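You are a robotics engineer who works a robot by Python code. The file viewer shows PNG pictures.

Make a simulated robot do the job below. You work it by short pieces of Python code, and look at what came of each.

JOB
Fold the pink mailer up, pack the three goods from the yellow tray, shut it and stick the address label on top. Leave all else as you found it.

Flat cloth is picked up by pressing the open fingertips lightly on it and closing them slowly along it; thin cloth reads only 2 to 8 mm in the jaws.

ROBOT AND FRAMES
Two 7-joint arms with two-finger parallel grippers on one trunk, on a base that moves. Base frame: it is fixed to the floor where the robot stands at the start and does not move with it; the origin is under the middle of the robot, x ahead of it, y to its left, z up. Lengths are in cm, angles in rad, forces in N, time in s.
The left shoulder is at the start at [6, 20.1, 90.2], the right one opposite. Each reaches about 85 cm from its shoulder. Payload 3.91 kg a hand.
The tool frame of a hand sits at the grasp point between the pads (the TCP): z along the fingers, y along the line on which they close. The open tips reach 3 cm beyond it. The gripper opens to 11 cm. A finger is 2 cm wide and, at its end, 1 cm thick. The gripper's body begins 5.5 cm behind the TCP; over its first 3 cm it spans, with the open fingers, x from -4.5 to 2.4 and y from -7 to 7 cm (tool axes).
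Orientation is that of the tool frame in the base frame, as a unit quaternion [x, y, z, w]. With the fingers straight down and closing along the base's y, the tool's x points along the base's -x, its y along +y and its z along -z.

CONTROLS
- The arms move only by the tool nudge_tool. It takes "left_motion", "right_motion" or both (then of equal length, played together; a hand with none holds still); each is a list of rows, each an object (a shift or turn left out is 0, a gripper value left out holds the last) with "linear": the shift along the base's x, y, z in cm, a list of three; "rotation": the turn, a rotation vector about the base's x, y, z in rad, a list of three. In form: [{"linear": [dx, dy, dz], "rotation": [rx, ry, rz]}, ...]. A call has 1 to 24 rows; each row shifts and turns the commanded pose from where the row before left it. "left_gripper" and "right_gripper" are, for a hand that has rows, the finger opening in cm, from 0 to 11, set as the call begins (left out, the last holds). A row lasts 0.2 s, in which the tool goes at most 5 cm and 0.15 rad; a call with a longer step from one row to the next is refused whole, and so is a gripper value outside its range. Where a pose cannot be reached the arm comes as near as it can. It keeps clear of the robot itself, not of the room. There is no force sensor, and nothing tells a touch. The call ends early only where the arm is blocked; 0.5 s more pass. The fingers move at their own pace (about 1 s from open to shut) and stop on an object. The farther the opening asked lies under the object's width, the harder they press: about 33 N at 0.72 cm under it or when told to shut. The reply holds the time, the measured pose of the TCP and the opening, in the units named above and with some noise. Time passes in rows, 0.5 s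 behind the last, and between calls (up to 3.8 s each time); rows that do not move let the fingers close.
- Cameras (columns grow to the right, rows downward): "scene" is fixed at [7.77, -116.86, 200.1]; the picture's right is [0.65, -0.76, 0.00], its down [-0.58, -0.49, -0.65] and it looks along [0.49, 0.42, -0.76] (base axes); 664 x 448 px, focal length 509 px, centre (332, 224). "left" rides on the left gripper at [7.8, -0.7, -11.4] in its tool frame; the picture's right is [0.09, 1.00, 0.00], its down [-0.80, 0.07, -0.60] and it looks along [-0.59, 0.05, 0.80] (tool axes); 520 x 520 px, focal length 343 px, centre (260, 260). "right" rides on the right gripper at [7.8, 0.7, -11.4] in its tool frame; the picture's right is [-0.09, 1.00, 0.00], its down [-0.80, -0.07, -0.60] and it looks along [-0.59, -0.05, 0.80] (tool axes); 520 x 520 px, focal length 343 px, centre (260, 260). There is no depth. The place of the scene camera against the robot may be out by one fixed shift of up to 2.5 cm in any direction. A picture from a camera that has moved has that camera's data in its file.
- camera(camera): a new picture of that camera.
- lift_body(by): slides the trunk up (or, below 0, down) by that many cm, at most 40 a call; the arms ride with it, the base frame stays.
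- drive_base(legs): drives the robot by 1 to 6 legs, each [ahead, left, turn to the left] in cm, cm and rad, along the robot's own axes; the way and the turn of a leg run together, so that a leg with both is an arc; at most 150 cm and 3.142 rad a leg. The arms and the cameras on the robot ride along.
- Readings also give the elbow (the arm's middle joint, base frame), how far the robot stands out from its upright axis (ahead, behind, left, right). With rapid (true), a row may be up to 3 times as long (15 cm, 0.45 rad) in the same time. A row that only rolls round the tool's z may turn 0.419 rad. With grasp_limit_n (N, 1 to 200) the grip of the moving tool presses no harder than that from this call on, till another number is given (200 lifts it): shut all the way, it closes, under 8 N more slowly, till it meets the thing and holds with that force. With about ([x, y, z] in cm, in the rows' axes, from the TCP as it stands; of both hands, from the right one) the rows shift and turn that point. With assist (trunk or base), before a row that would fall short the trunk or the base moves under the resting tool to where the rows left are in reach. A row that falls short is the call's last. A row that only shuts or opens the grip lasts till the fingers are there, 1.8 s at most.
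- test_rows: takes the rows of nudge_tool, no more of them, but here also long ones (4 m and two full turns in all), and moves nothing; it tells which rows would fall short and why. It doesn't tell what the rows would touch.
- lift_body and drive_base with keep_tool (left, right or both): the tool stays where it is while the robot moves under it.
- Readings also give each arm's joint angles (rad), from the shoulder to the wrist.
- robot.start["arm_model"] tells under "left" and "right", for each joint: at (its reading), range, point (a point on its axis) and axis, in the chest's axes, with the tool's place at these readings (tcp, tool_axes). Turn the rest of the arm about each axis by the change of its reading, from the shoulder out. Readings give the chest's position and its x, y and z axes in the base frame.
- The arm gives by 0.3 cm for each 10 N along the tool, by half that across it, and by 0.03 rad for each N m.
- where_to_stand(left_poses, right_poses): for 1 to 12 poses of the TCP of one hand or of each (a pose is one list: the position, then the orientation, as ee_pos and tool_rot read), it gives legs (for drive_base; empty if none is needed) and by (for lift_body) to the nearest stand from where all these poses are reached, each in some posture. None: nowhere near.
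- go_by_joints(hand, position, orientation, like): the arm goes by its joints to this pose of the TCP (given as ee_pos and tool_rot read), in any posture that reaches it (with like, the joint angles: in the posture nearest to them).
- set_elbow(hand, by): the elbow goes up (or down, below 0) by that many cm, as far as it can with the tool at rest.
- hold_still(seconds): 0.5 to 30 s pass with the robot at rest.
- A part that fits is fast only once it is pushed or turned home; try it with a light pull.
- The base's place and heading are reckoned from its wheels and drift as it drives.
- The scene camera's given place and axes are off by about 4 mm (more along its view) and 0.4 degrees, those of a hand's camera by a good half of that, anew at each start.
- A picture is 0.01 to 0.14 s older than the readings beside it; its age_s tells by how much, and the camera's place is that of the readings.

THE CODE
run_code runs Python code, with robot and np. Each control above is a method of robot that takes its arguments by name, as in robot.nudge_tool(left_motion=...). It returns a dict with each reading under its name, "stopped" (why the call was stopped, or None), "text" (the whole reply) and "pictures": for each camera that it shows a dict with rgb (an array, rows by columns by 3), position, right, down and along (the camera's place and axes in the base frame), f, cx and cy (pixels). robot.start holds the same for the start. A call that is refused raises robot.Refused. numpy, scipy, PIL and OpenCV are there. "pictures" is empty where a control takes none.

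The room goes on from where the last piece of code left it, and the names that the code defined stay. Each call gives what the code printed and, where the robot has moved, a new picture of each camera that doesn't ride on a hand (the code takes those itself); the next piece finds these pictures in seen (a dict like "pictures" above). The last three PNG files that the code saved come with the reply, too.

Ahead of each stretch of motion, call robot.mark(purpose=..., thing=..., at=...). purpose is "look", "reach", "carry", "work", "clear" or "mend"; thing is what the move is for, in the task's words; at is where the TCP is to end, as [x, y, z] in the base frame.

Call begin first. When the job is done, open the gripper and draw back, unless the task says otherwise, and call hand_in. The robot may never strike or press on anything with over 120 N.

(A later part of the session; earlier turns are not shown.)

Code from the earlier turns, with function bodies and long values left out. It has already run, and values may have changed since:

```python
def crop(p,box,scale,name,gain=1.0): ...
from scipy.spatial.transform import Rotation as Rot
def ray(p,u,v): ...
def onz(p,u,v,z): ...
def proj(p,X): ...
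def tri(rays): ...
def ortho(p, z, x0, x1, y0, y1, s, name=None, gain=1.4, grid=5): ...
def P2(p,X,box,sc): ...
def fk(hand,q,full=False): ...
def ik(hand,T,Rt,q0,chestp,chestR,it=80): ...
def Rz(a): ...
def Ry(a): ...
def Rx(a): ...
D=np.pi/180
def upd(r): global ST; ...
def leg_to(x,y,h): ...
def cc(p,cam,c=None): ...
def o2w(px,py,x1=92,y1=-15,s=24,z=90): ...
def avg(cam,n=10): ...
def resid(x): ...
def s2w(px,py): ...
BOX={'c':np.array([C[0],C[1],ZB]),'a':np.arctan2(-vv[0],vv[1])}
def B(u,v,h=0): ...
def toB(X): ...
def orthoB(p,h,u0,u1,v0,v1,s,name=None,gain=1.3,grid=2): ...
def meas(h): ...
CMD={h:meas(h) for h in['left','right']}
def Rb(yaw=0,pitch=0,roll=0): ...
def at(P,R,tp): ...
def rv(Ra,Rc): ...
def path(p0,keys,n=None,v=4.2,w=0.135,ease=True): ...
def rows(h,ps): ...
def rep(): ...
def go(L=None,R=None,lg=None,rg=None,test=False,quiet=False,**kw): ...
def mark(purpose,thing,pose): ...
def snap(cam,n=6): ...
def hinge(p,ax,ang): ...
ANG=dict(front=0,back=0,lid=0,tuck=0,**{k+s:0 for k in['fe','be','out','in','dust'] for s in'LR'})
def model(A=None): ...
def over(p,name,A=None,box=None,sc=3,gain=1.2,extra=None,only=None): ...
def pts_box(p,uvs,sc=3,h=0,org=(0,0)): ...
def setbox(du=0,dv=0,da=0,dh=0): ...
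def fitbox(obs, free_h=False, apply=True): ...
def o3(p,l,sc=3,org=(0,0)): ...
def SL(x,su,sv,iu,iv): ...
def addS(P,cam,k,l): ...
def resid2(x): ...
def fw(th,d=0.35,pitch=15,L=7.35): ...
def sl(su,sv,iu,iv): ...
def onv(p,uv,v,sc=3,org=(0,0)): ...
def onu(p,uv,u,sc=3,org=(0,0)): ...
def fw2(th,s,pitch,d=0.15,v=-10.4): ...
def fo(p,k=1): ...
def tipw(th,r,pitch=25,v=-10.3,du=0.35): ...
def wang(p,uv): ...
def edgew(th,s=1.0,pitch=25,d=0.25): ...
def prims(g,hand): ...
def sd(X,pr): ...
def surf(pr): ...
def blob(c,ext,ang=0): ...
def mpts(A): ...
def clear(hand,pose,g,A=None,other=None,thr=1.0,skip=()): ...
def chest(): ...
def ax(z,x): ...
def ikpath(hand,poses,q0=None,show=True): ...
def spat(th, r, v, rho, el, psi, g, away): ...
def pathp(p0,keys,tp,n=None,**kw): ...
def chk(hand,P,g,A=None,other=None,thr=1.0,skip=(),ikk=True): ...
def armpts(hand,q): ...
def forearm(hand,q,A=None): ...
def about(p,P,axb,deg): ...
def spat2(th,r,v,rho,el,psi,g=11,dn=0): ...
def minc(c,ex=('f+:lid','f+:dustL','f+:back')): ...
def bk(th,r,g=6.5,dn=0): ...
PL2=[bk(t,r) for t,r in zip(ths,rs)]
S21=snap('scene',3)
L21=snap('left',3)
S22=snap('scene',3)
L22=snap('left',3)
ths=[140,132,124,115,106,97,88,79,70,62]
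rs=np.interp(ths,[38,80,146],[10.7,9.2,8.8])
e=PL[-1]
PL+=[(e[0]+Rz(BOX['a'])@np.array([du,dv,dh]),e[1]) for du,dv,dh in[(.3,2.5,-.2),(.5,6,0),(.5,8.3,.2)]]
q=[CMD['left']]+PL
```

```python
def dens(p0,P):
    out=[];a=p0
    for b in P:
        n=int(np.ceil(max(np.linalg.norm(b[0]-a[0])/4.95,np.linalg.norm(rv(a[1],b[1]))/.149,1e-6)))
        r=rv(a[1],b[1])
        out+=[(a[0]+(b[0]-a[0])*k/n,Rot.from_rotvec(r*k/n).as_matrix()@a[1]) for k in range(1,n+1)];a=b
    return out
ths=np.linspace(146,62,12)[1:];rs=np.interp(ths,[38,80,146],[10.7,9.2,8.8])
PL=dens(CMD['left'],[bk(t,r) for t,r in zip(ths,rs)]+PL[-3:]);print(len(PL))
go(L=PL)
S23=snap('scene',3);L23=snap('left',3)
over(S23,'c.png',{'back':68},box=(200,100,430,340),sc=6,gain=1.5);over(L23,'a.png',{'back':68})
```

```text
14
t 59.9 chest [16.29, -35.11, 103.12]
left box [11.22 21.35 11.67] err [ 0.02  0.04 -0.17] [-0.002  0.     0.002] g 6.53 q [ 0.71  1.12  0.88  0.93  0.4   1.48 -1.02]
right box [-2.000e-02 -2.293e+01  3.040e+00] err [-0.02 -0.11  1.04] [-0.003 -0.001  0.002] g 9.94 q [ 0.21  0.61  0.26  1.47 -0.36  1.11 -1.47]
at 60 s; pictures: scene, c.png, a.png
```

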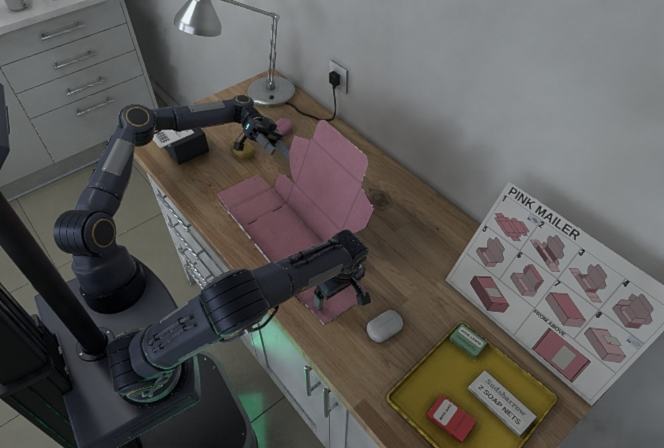

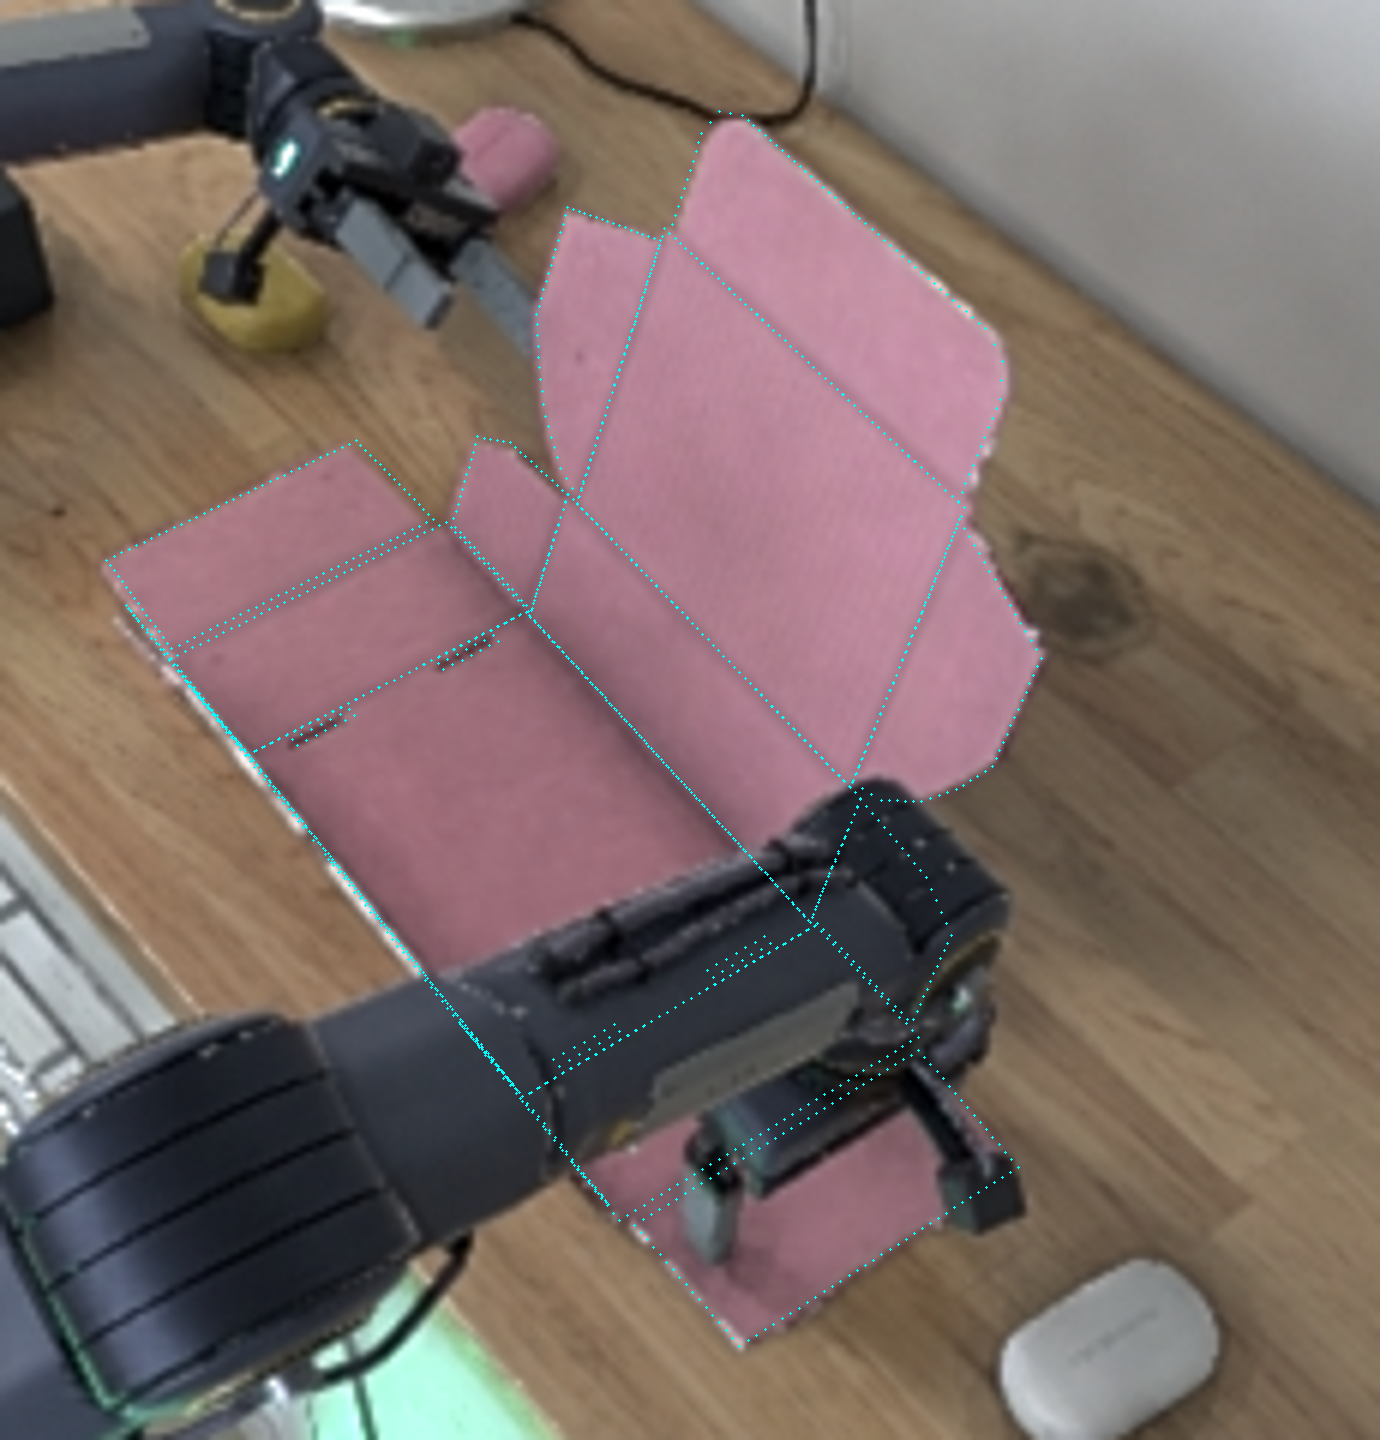

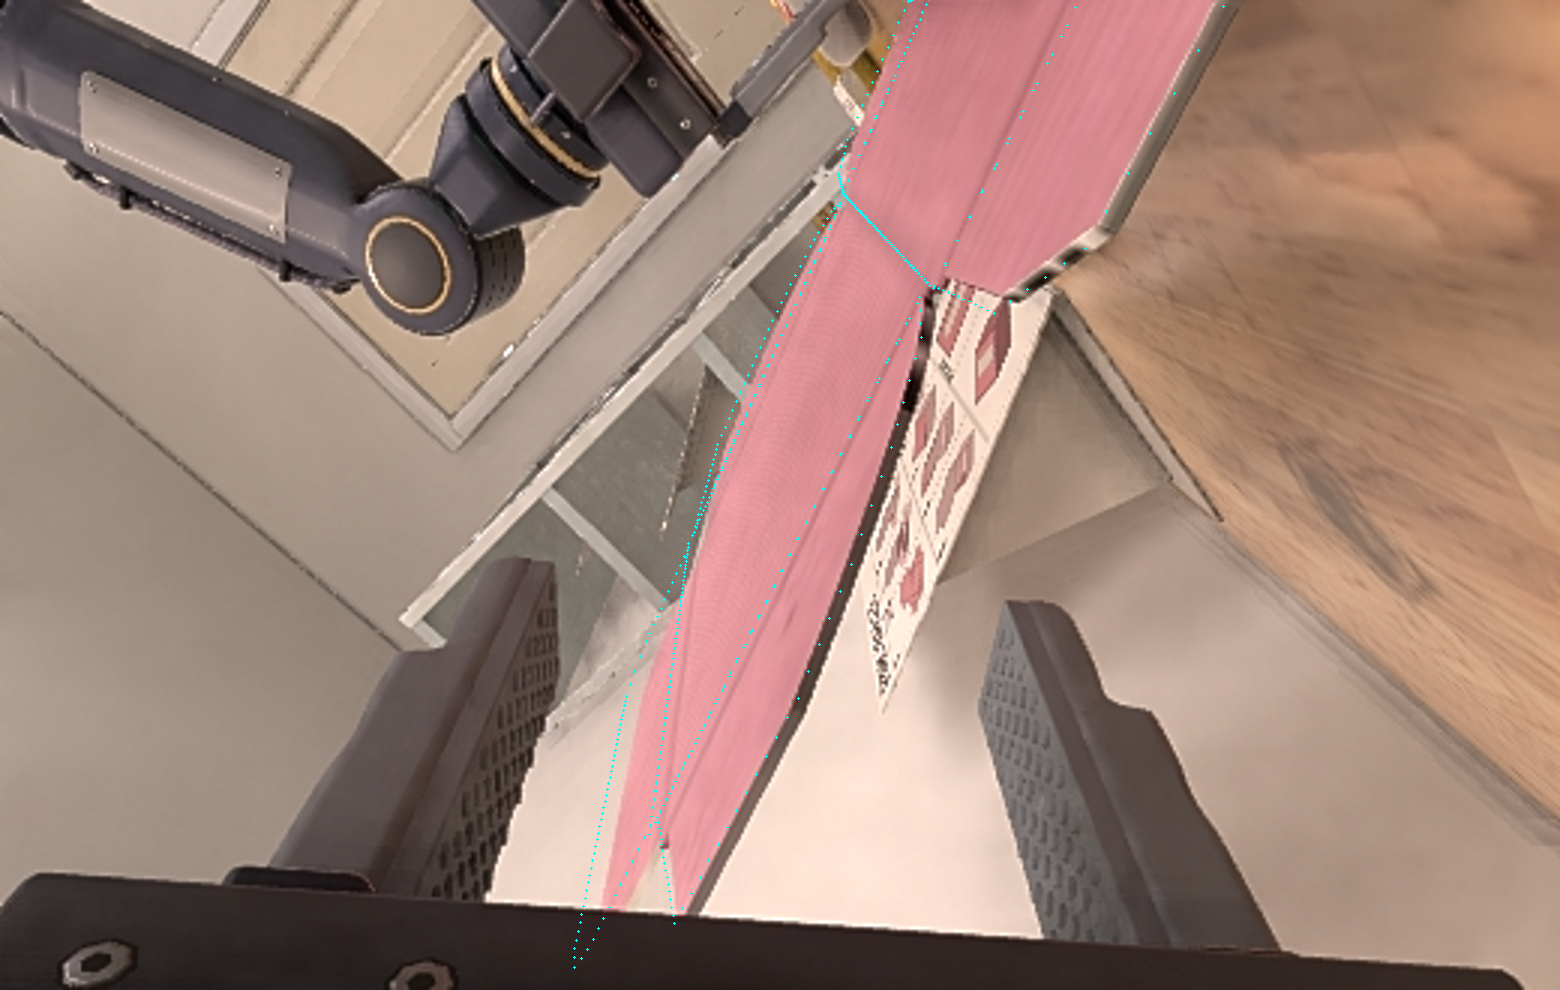

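```python
ANG['back']=68;ANG['front']=72
setbox(-0.05,0,0.003)
def earframe(which,s,thw,eps):
    k=1 if which=='b' else -1
    e=np.array([k*np.cos(thw*D),0,np.sin(thw*D)]);n=np.array([-k*np.sin(thw*D),0,np.cos(thw*D)]);V=np.array([0,s,0.])
    d=np.cos(eps*D)*V+np.sin(eps*D)*n;m=np.sin(eps*D)*V-np.cos(eps*D)*n
    return np.array([k*7.65,s*11.45,-.1]),e,d,m
def probe(P,m,R,gap=0,g=0,soft=0.12):
    # closed fingertips touch the plane through P (box frame) with outer normal m
    mt=R.T@(Rz(BOX['a'])@m);hw=np.array([1.,1.+g/2])
    c=np.r_[-hw*np.clip(mt[:2]/soft,-1,1),3.]
    return at(B(*(P+m*(0.12+gap))),R,c)
def ear(which,s,thw,eps,R,rho=5.4,rw=2.6,gap=0):
    o,e,d,m=earframe(which,s,thw,eps);return probe(o+rw*e+rho*d,m,R,gap,soft=.5)
Re=Rb(0,0,-52)
eps=[0,10,25,42,60,78,96,113,128,139,146]
tw=np.interp(eps,[0,10,25,60,90,120,146],[68,72,75,73,68,64,62])
PE=[ear('b',1,t,e_,Re,rho=np.interp(e_,[0,30],[4.6,5.5])) for t,e_ in zip(tw,eps)]
pre=ear('b',1,68,0,Re,rho=4.6,gap=1.2)
l0=CMD['left']
PL=pathp(l0,[at(B(12.5,21.5,6),Rb(0,0,-62)@Rot.from_rotvec([0,0,-.3]).as_matrix(),(0,0,3)),pre],(0,0,3))
print(len(PL));chk('left',PL,[5,3,1,0])
chk('left',PE,0,[{'back':t,'beL':e_} for t,e_ in zip(tw,eps)])
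for p in PE: print(toB(p[0]+3*p[1][:,2]).round(1))
```

```text
12
10 0.0 [ 0.49  0.94  0.48  1.03  0.21  1.29 -0.14] {'f-:beL': 0.6}
11 0.0 [ 0.47  0.93  0.48  1.08  0.19  1.23 -0.18] {'f+:beL': 0.8, 'f-:beL': 0.2, 'f+:table': 0.8}
0 0.0 [ 0.48  0.89  0.46  1.14  0.22  1.21 -0.2 ] {'f+:beL': -0.2, 'f-:beL': -0.7}
1 0.0 [ 0.5   0.86  0.46  1.19  0.22  1.19 -0.21] {'f+:beL': 0.3, 'f-:beL': -0.2}
2 0.0 [ 0.52  0.82  0.47  1.27  0.24  1.17 -0.22] {'f+:beL': 0.6, 'f-:beL': 0.2}
3 0.0 [ 0.53  0.78  0.48  1.34  0.25  1.13 -0.22] {'f+:beL': 0.8, 'f-:beL': 0.2}
4 0.0 [ 0.52  0.75  0.49  1.4   0.26  1.09 -0.22] {'f+:beL': 0.8, 'f-:beL': 0.2}
5 0.0 [ 0.51  0.73  0.5   1.46  0.27  1.05 -0.2 ] {'f+:beL': 0.7, 'f-:beL': 0.0}
6 0.0 [ 0.49  0.72  0.51  1.49  0.27  1.01 -0.18] {'f+:beL': 0.6, 'f-:beL': 0.1}
7 0.0 [ 0.45  0.73  0.51  1.5   0.28  0.98 -0.16] {'f+:beL': 0.4, 'f-:beL': 0.1}
8 0.0 [ 0.42  0.74  0.51  1.49  0.27  0.96 -0.14] {'f+:beL': 0.3, 'f-:beL': 0.1}
9 0.0 [ 0.39  0.77  0.5   1.46  0.27  0.96 -0.12] {'f+:beL': 0.1, 'f-:beL': 0.1}
10 0.0 [ 0.37  0.78  0.5   1.44  0.26  0.95 -0.11] {'f+:beL': 0.1, 'f-:beL': 0.1}
[ 9.7 16.4  1.8]
[ 8.8 16.7  2.1]
[ 7.2 16.9  2.3]
[ 5.9 16.2  2.6]
[ 4.9 14.9  3. ]
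[ 3.9 13.3  3.4]
[ 3.4 11.6  3.6]
[3.4 9.9 3.7]
[3.9 8.5 3.8]
[4.6 7.5 3.7]
[5.1 7.  3.6]
at 60 s; pictures: none, as the robot has not moved
```

```python
pre=ear('b',1,68,0,Re,rho=4.6,gap=1.7)
PL=pathp(l0,[at(B(13,21.5,6),Rb(0,0,-62)@Rot.from_rotvec([0,0,-.3]).as_matrix(),(0,0,3)),pre],(0,0,3))
mark('work','left back ear of the mailer',PE[-1])
go(L=dens(l0,PL+PE),lg=0)
S24=snap('scene',3);L24=snap('left',3)
A={'back':64,'beL':143}
over(S24,'c.png',A,box=(200,100,430,340),sc=6,gain=1.5);over(L24,'a.png',A)
```

```text
t 65.6 chest [16.45, -35.06, 103.1]
left box [4.86 9.57 5.49] err [-0.2   0.2   0.02] [-0.004  0.001 -0.002] g 0.01 q [ 0.41  0.78  0.54  1.45  0.23  0.95 -0.09]
right box [ -0.04 -22.93   3.04] err [-0.02 -0.11  1.04] [-0.002  0.001  0.002] g 9.94 q [ 0.21  0.61  0.26  1.47 -0.36  1.11 -1.47]
at 66 s; pictures: scene, c.png, a.png
```

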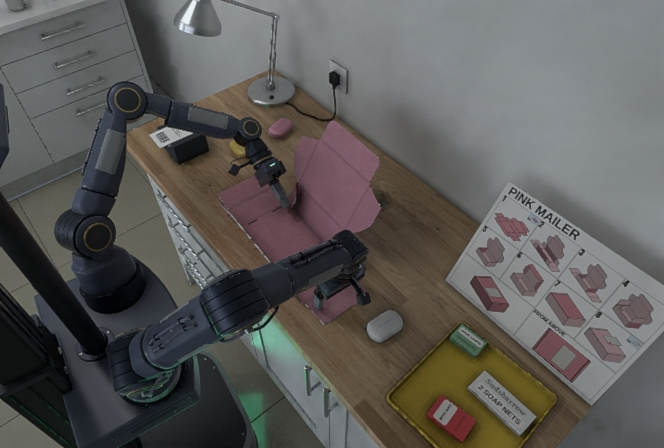

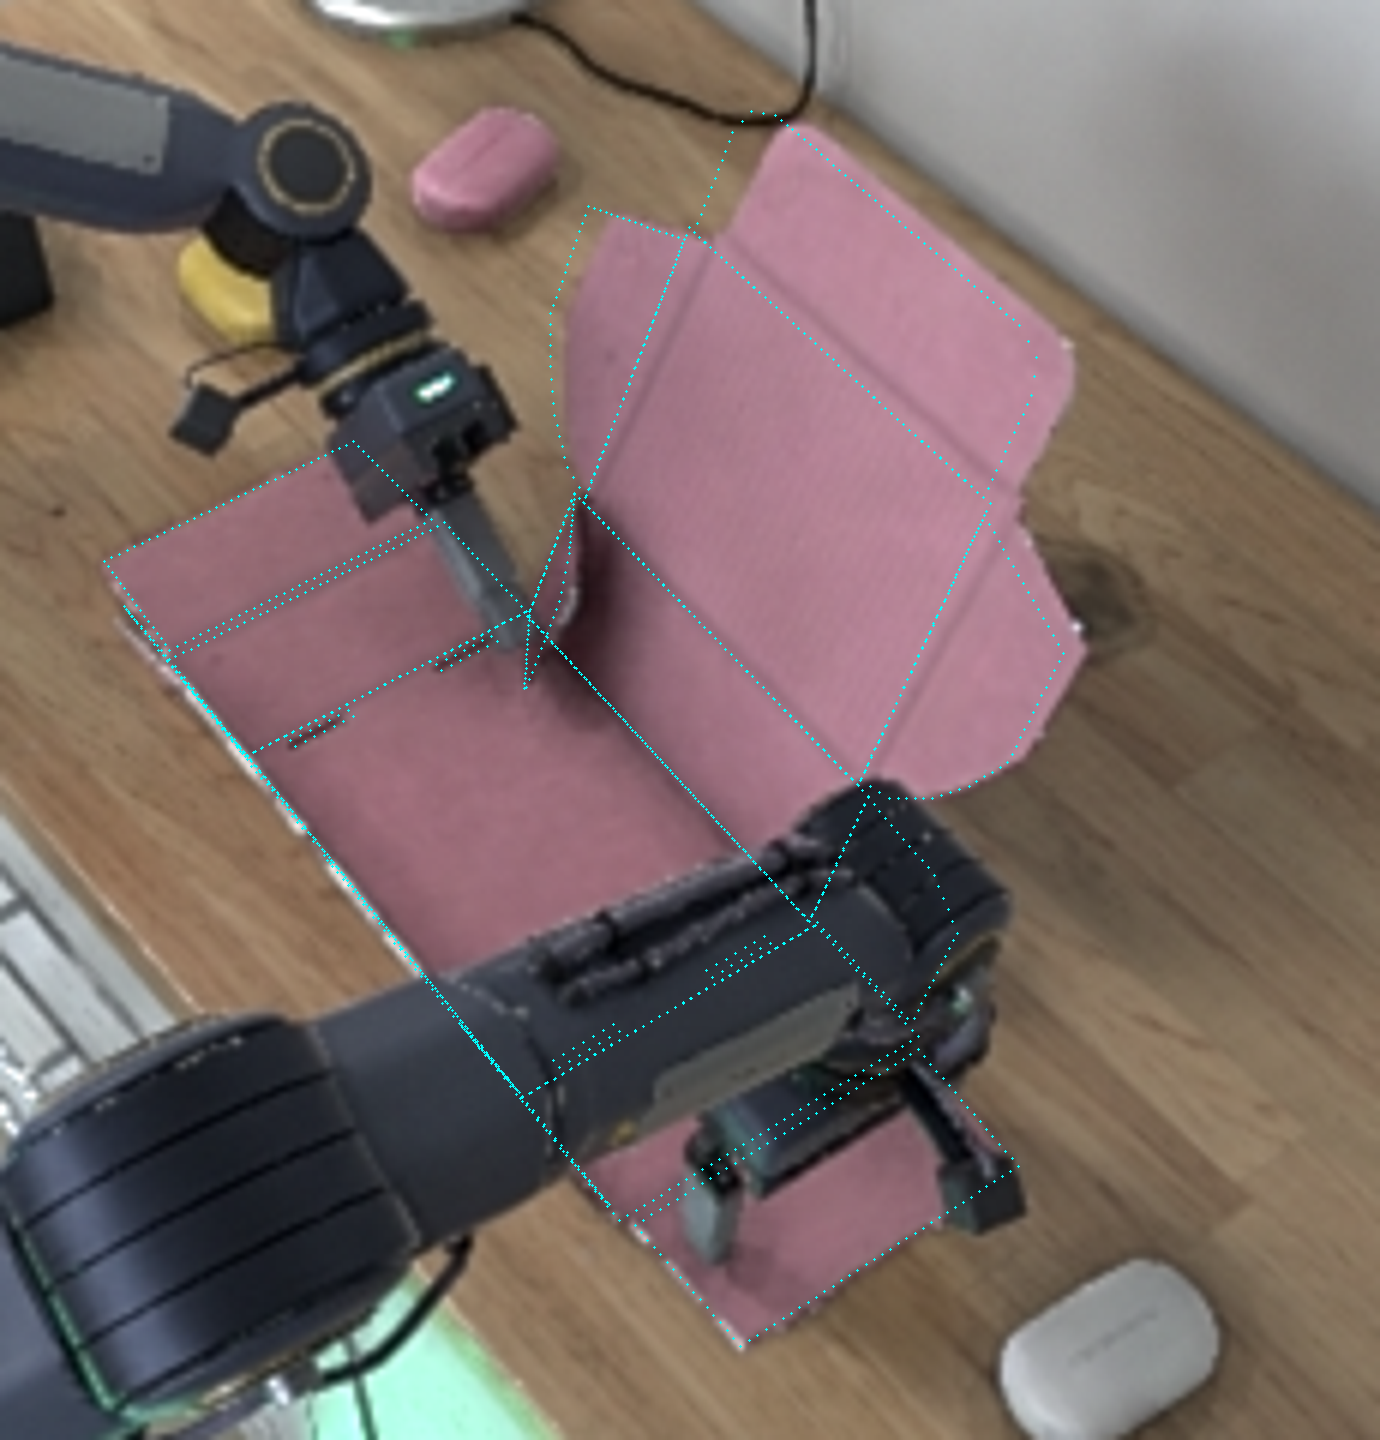

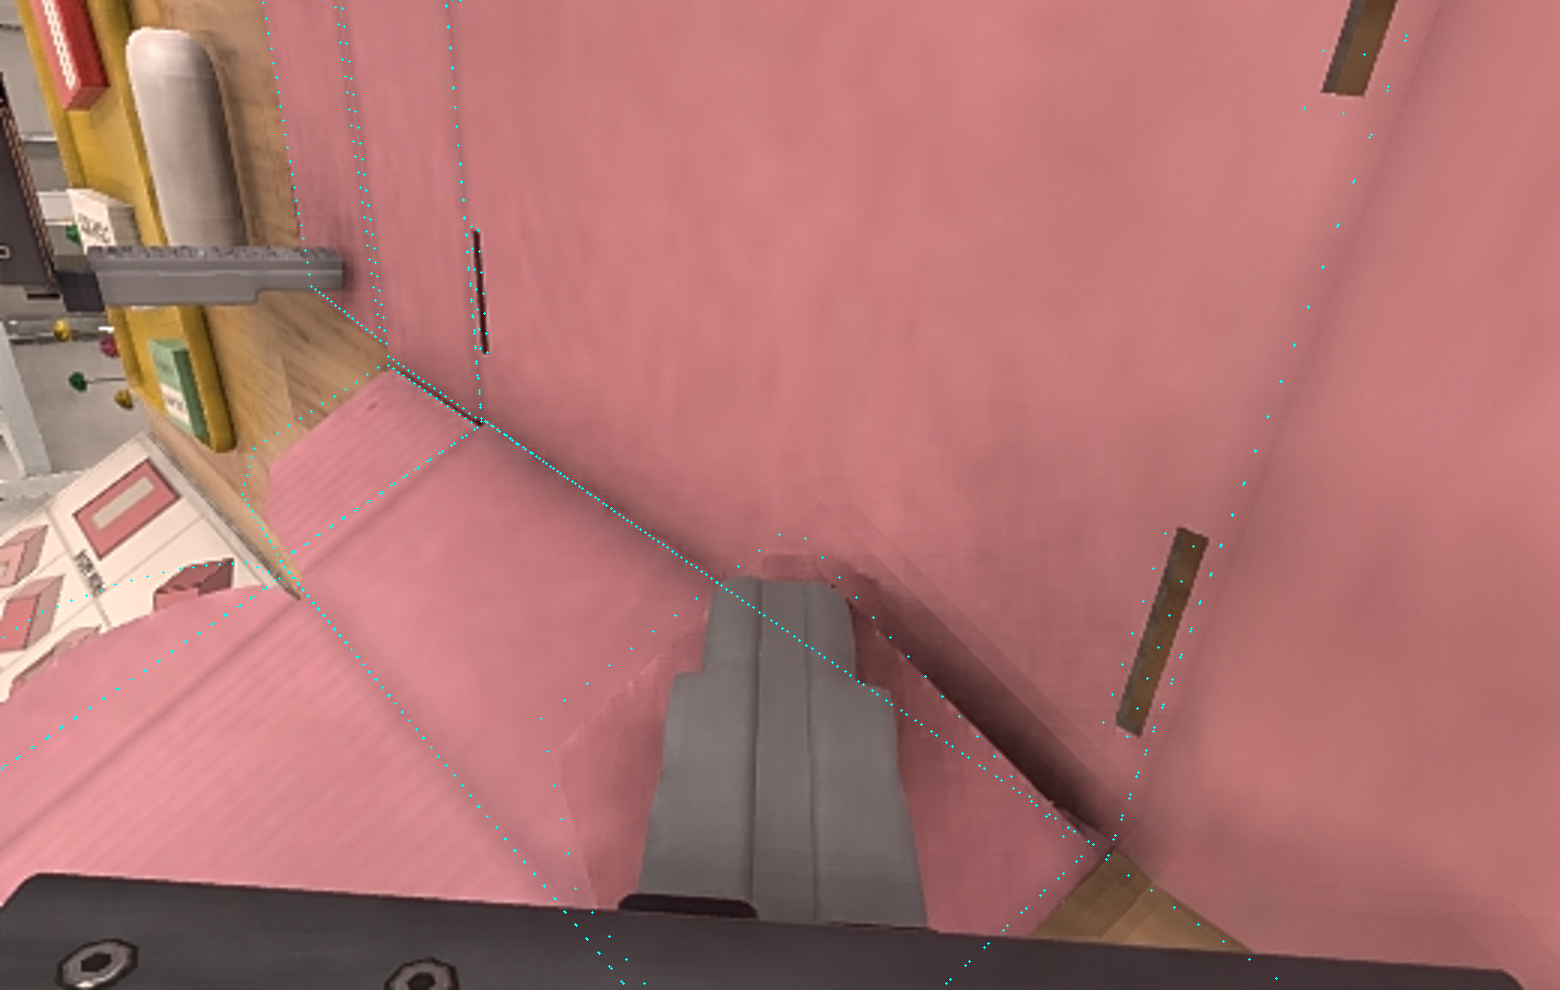

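```python
eps=[135,115,95,75,58];tw=[62,65,68,68,68]
PL=[ear('b',1,t,e_,Re,rho=5.5) for t,e_ in zip(tw,eps)]
PL.append(at(B(2,18,3),Re,(0,0,3)))
mark('clear','left back ear of the mailer',PL[-1])
go(L=dens(CMD['left'],PL))
S25=snap('scene',3);L25=snap('left',3)
A={'back':68,'beL':74}
over(S25,'c.png',A,box=(200,100,430,340),sc=6,gain=1.5);over(L25,'a.png',A)
```

```text
t 67.3 chest [16.44, -35.04, 103.1]
left box [ 2.03 20.4   4.69] err [ 0.03  0.03 -0.16] [-0.004  0.     0.001] g 0.01 q [ 0.65  0.69  0.54  1.5   0.25  1.1  -0.28]
right box [ -0.04 -22.93   3.04] err [-0.02 -0.11  1.04] [-0.002  0.001  0.002] g 9.94 q [ 0.21  0.61  0.26  1.47 -0.36  1.11 -1.47]
at 67 s; pictures: scene, c.png, a.png
```

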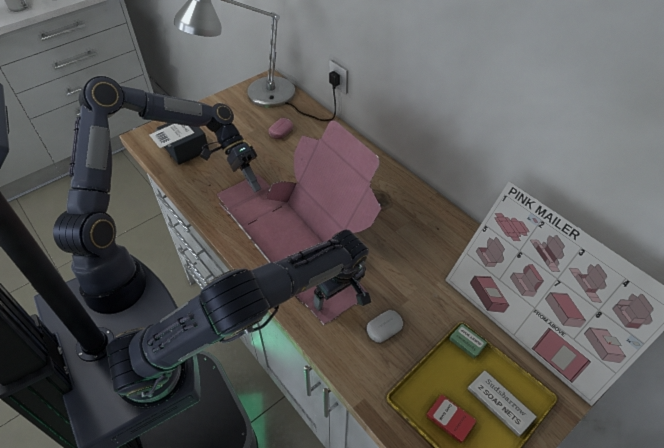

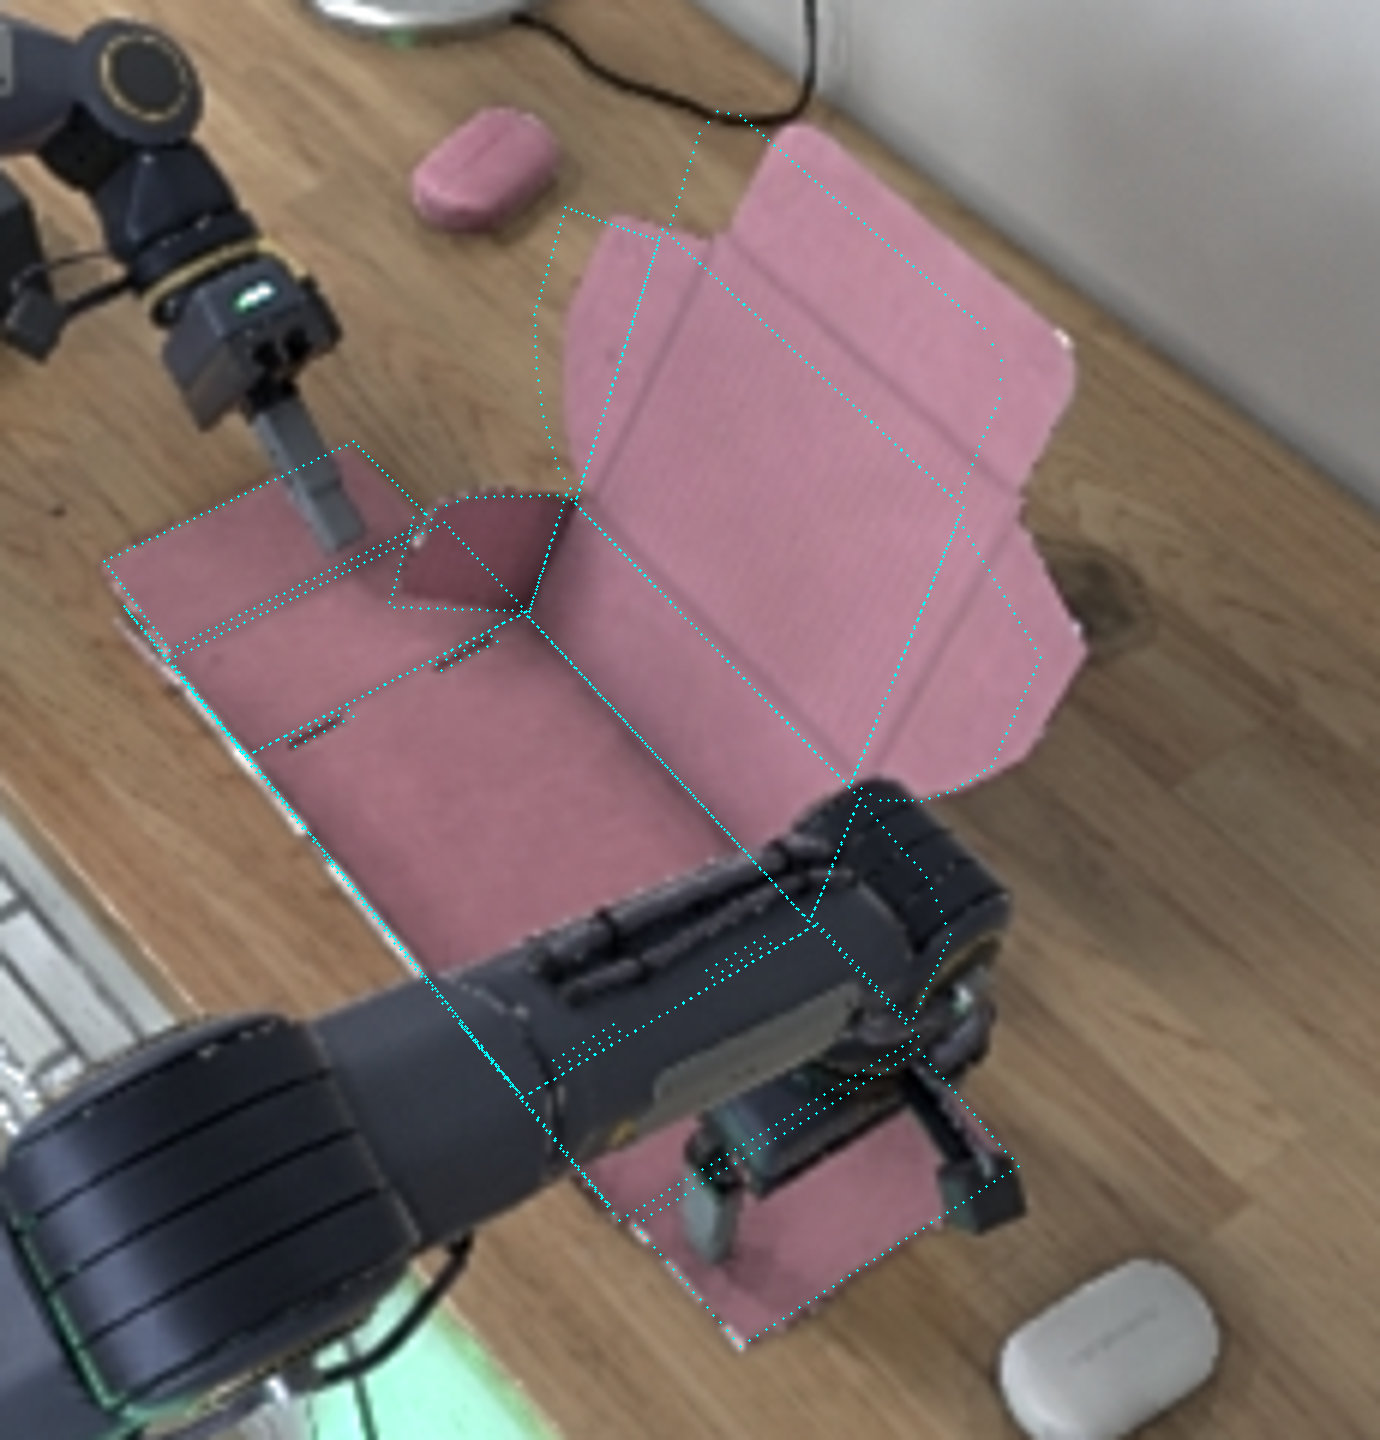

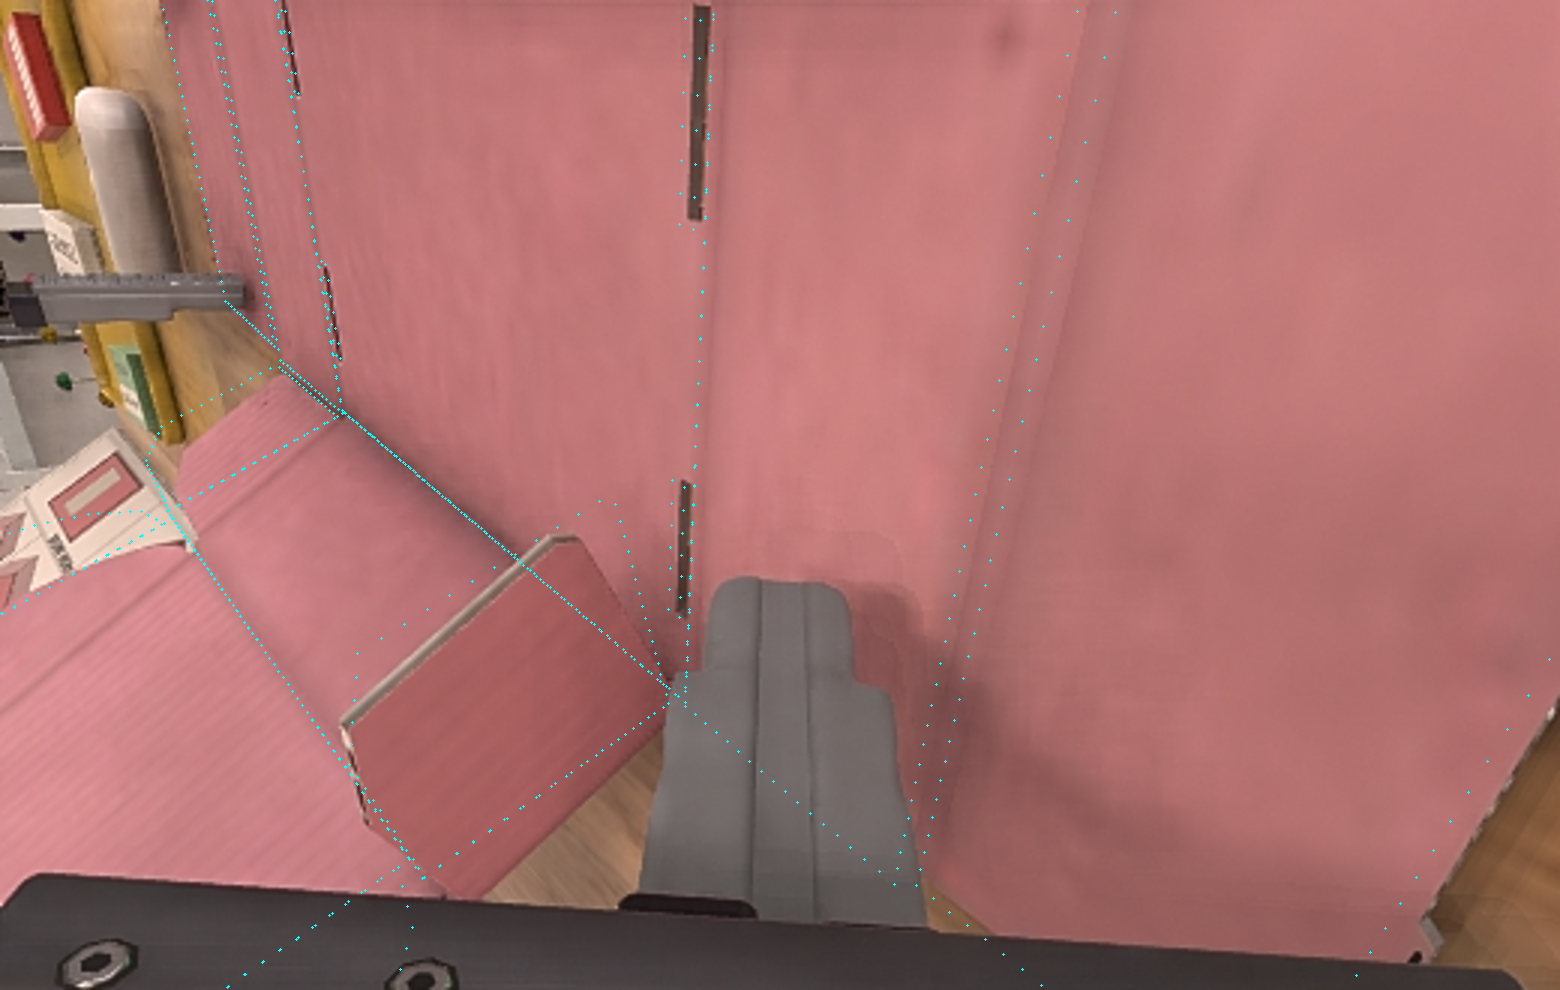

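```python
ANG['back']=60;ANG['beL']=72
def pinch(thw,v,roll=12,yaw=90,r=6.0,du=0.15):
    e=np.array([-np.cos(thw*D),0,np.sin(thw*D)]);return (B(*(np.array([-7.65+du,v,-.1])+r*e)),Rb(yaw,90-thw,roll))
Rpin=pinch(72,-4.0)
r0=CMD['right'];p1=(r0[0]+[0,0,1.8],r0[1])
PR=[p1]+path(p1,[pinch(72,-21.8,r=6.3),pinch(72,-13),Rpin],n=10)
chk('right',PR,[9,7,5,4],thr=.8)
pre=ear('f',1,72,0,Re,rho=4.6,rw=2.8,gap=1.6)
PL=pathp(CMD['left'],[at(B(-4,21,3),Re,(0,0,3)),at(B(-10.5,20,2.5),Re,(0,0,3)),pre],(0,0,3),n=9)
chk('left',PL,0,other=(PR,4))
eps=[0,10,25,42,60,78,96,113,127,137,142]
PE=[ear('f',1,72,e_,Re,rho=np.interp(e_,[0,30],[4.6,5.5]),rw=2.8) for e_ in eps]
chk('left',PE,0,[{'feL':e_} for e_ in eps],other=(Rpin,0.3))
```

```text
0 0.0 [ 0.21  0.6   0.26  1.46 -0.36  1.13 -1.47] {'f+:inR': 0.7, 'f-:inR': 0.7}
10 0.0 [-0.18  0.38  0.32  2.04 -0.63  0.61 -0.76] {}
5 0.0 [ 0.9   0.43  0.6   1.92  0.36  1.03 -0.49] {'f-:feL': 0.9}
7 0.0 [ 0.89  0.41  0.61  2.01  0.39  0.94 -0.5 ] {'f-:feL': 1.0}
8 0.0 [ 0.86  0.43  0.62  2.03  0.39  0.9  -0.48] {'f-:feL': 0.8}
0 0.0 [ 0.84  0.45  0.62  1.97  0.37  0.92 -0.44] {'f+:feL': -0.2, 'f-:feL': -0.6}
1 0.0 [ 0.83  0.46  0.62  1.94  0.36  0.94 -0.43] {'f+:feL': 0.3, 'f-:feL': -0.2}
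2 0.0 [ 0.81  0.49  0.61  1.89  0.34  0.96 -0.4 ] {'f+:feL': 0.6, 'f-:feL': 0.2}
3 0.0 [ 0.76  0.51  0.6   1.84  0.33  0.96 -0.36] {'f+:feL': 0.8, 'f-:feL': 0.2}
4 0.0 [ 0.72  0.53  0.6   1.81  0.33  0.95 -0.32] {'f+:feL': 0.8, 'f-:feL': 0.1}
5 0.0 [ 0.66  0.56  0.6   1.78  0.32  0.92 -0.28] {'f+:feL': 0.7, 'f-:feL': 0.1}
6 0.0 [ 0.61  0.59  0.6   1.77  0.31  0.89 -0.24] {'f+:feL': 0.6, 'f-:feL': 0.1}
7 0.0 [ 0.58  0.6   0.6   1.77  0.31  0.86 -0.21] {'f+:feL': 0.5, 'f-:feL': 0.1}
8 0.0 [ 0.55  0.6   0.6   1.79  0.31  0.82 -0.2 ] {'f+:feL': 0.4, 'f-:feL': 0.1}
9 0.0 [ 0.54  0.6   0.61  1.82  0.32  0.8  -0.19] {'f+:feL': 0.2, 'f-:feL': 0.1}
10 0.0 [ 0.54  0.6   0.61  1.83  0.32  0.78 -0.19] {'f+:feL': 0.2, 'f-:feL': 0.1}
at 67 s; pictures: none, as the robot has not moved
```

```python
mark('reach','front wall of the mailer',Rpin)
go(dens(CMD['left'],PL),dens(r0,PR),rg=4,quiet=True)
Rpress=(Rpin[0]+[0,0,-0.55],Rpin[1])
mark('work','left front ear of the mailer',PE[-1])
go([CMD['left']]*3+dens(CMD['left'],PE),[Rpin]*3+[Rpress],rg=0)
S26=snap('scene',3);L26=snap('left',3);R26=snap('right',3)
A={'feL':142}
over(S26,'c.png',A,box=(200,100,430,340),sc=6,gain=1.5);over(L26,'a.png',A);over(R26,'b.png',A)
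```

```text
t 74.1 chest [16.48, -35.06, 103.12]
left box [-4.32  9.93  5.18] err [-0.11  0.14 -0.01] [-0.003 -0.001 -0.001] g 0.01 q [ 0.54  0.59  0.6   1.84  0.34  0.79 -0.21]
right box [-9.4  -3.95  5.5 ] err [-0.04  0.05  0.44] [-0.002 -0.008 -0.001] g 0.25 q [-0.21  0.38  0.3   2.05 -0.64  0.6  -0.74]
at 74 s; pictures: scene, c.png, a.png, b.png
```

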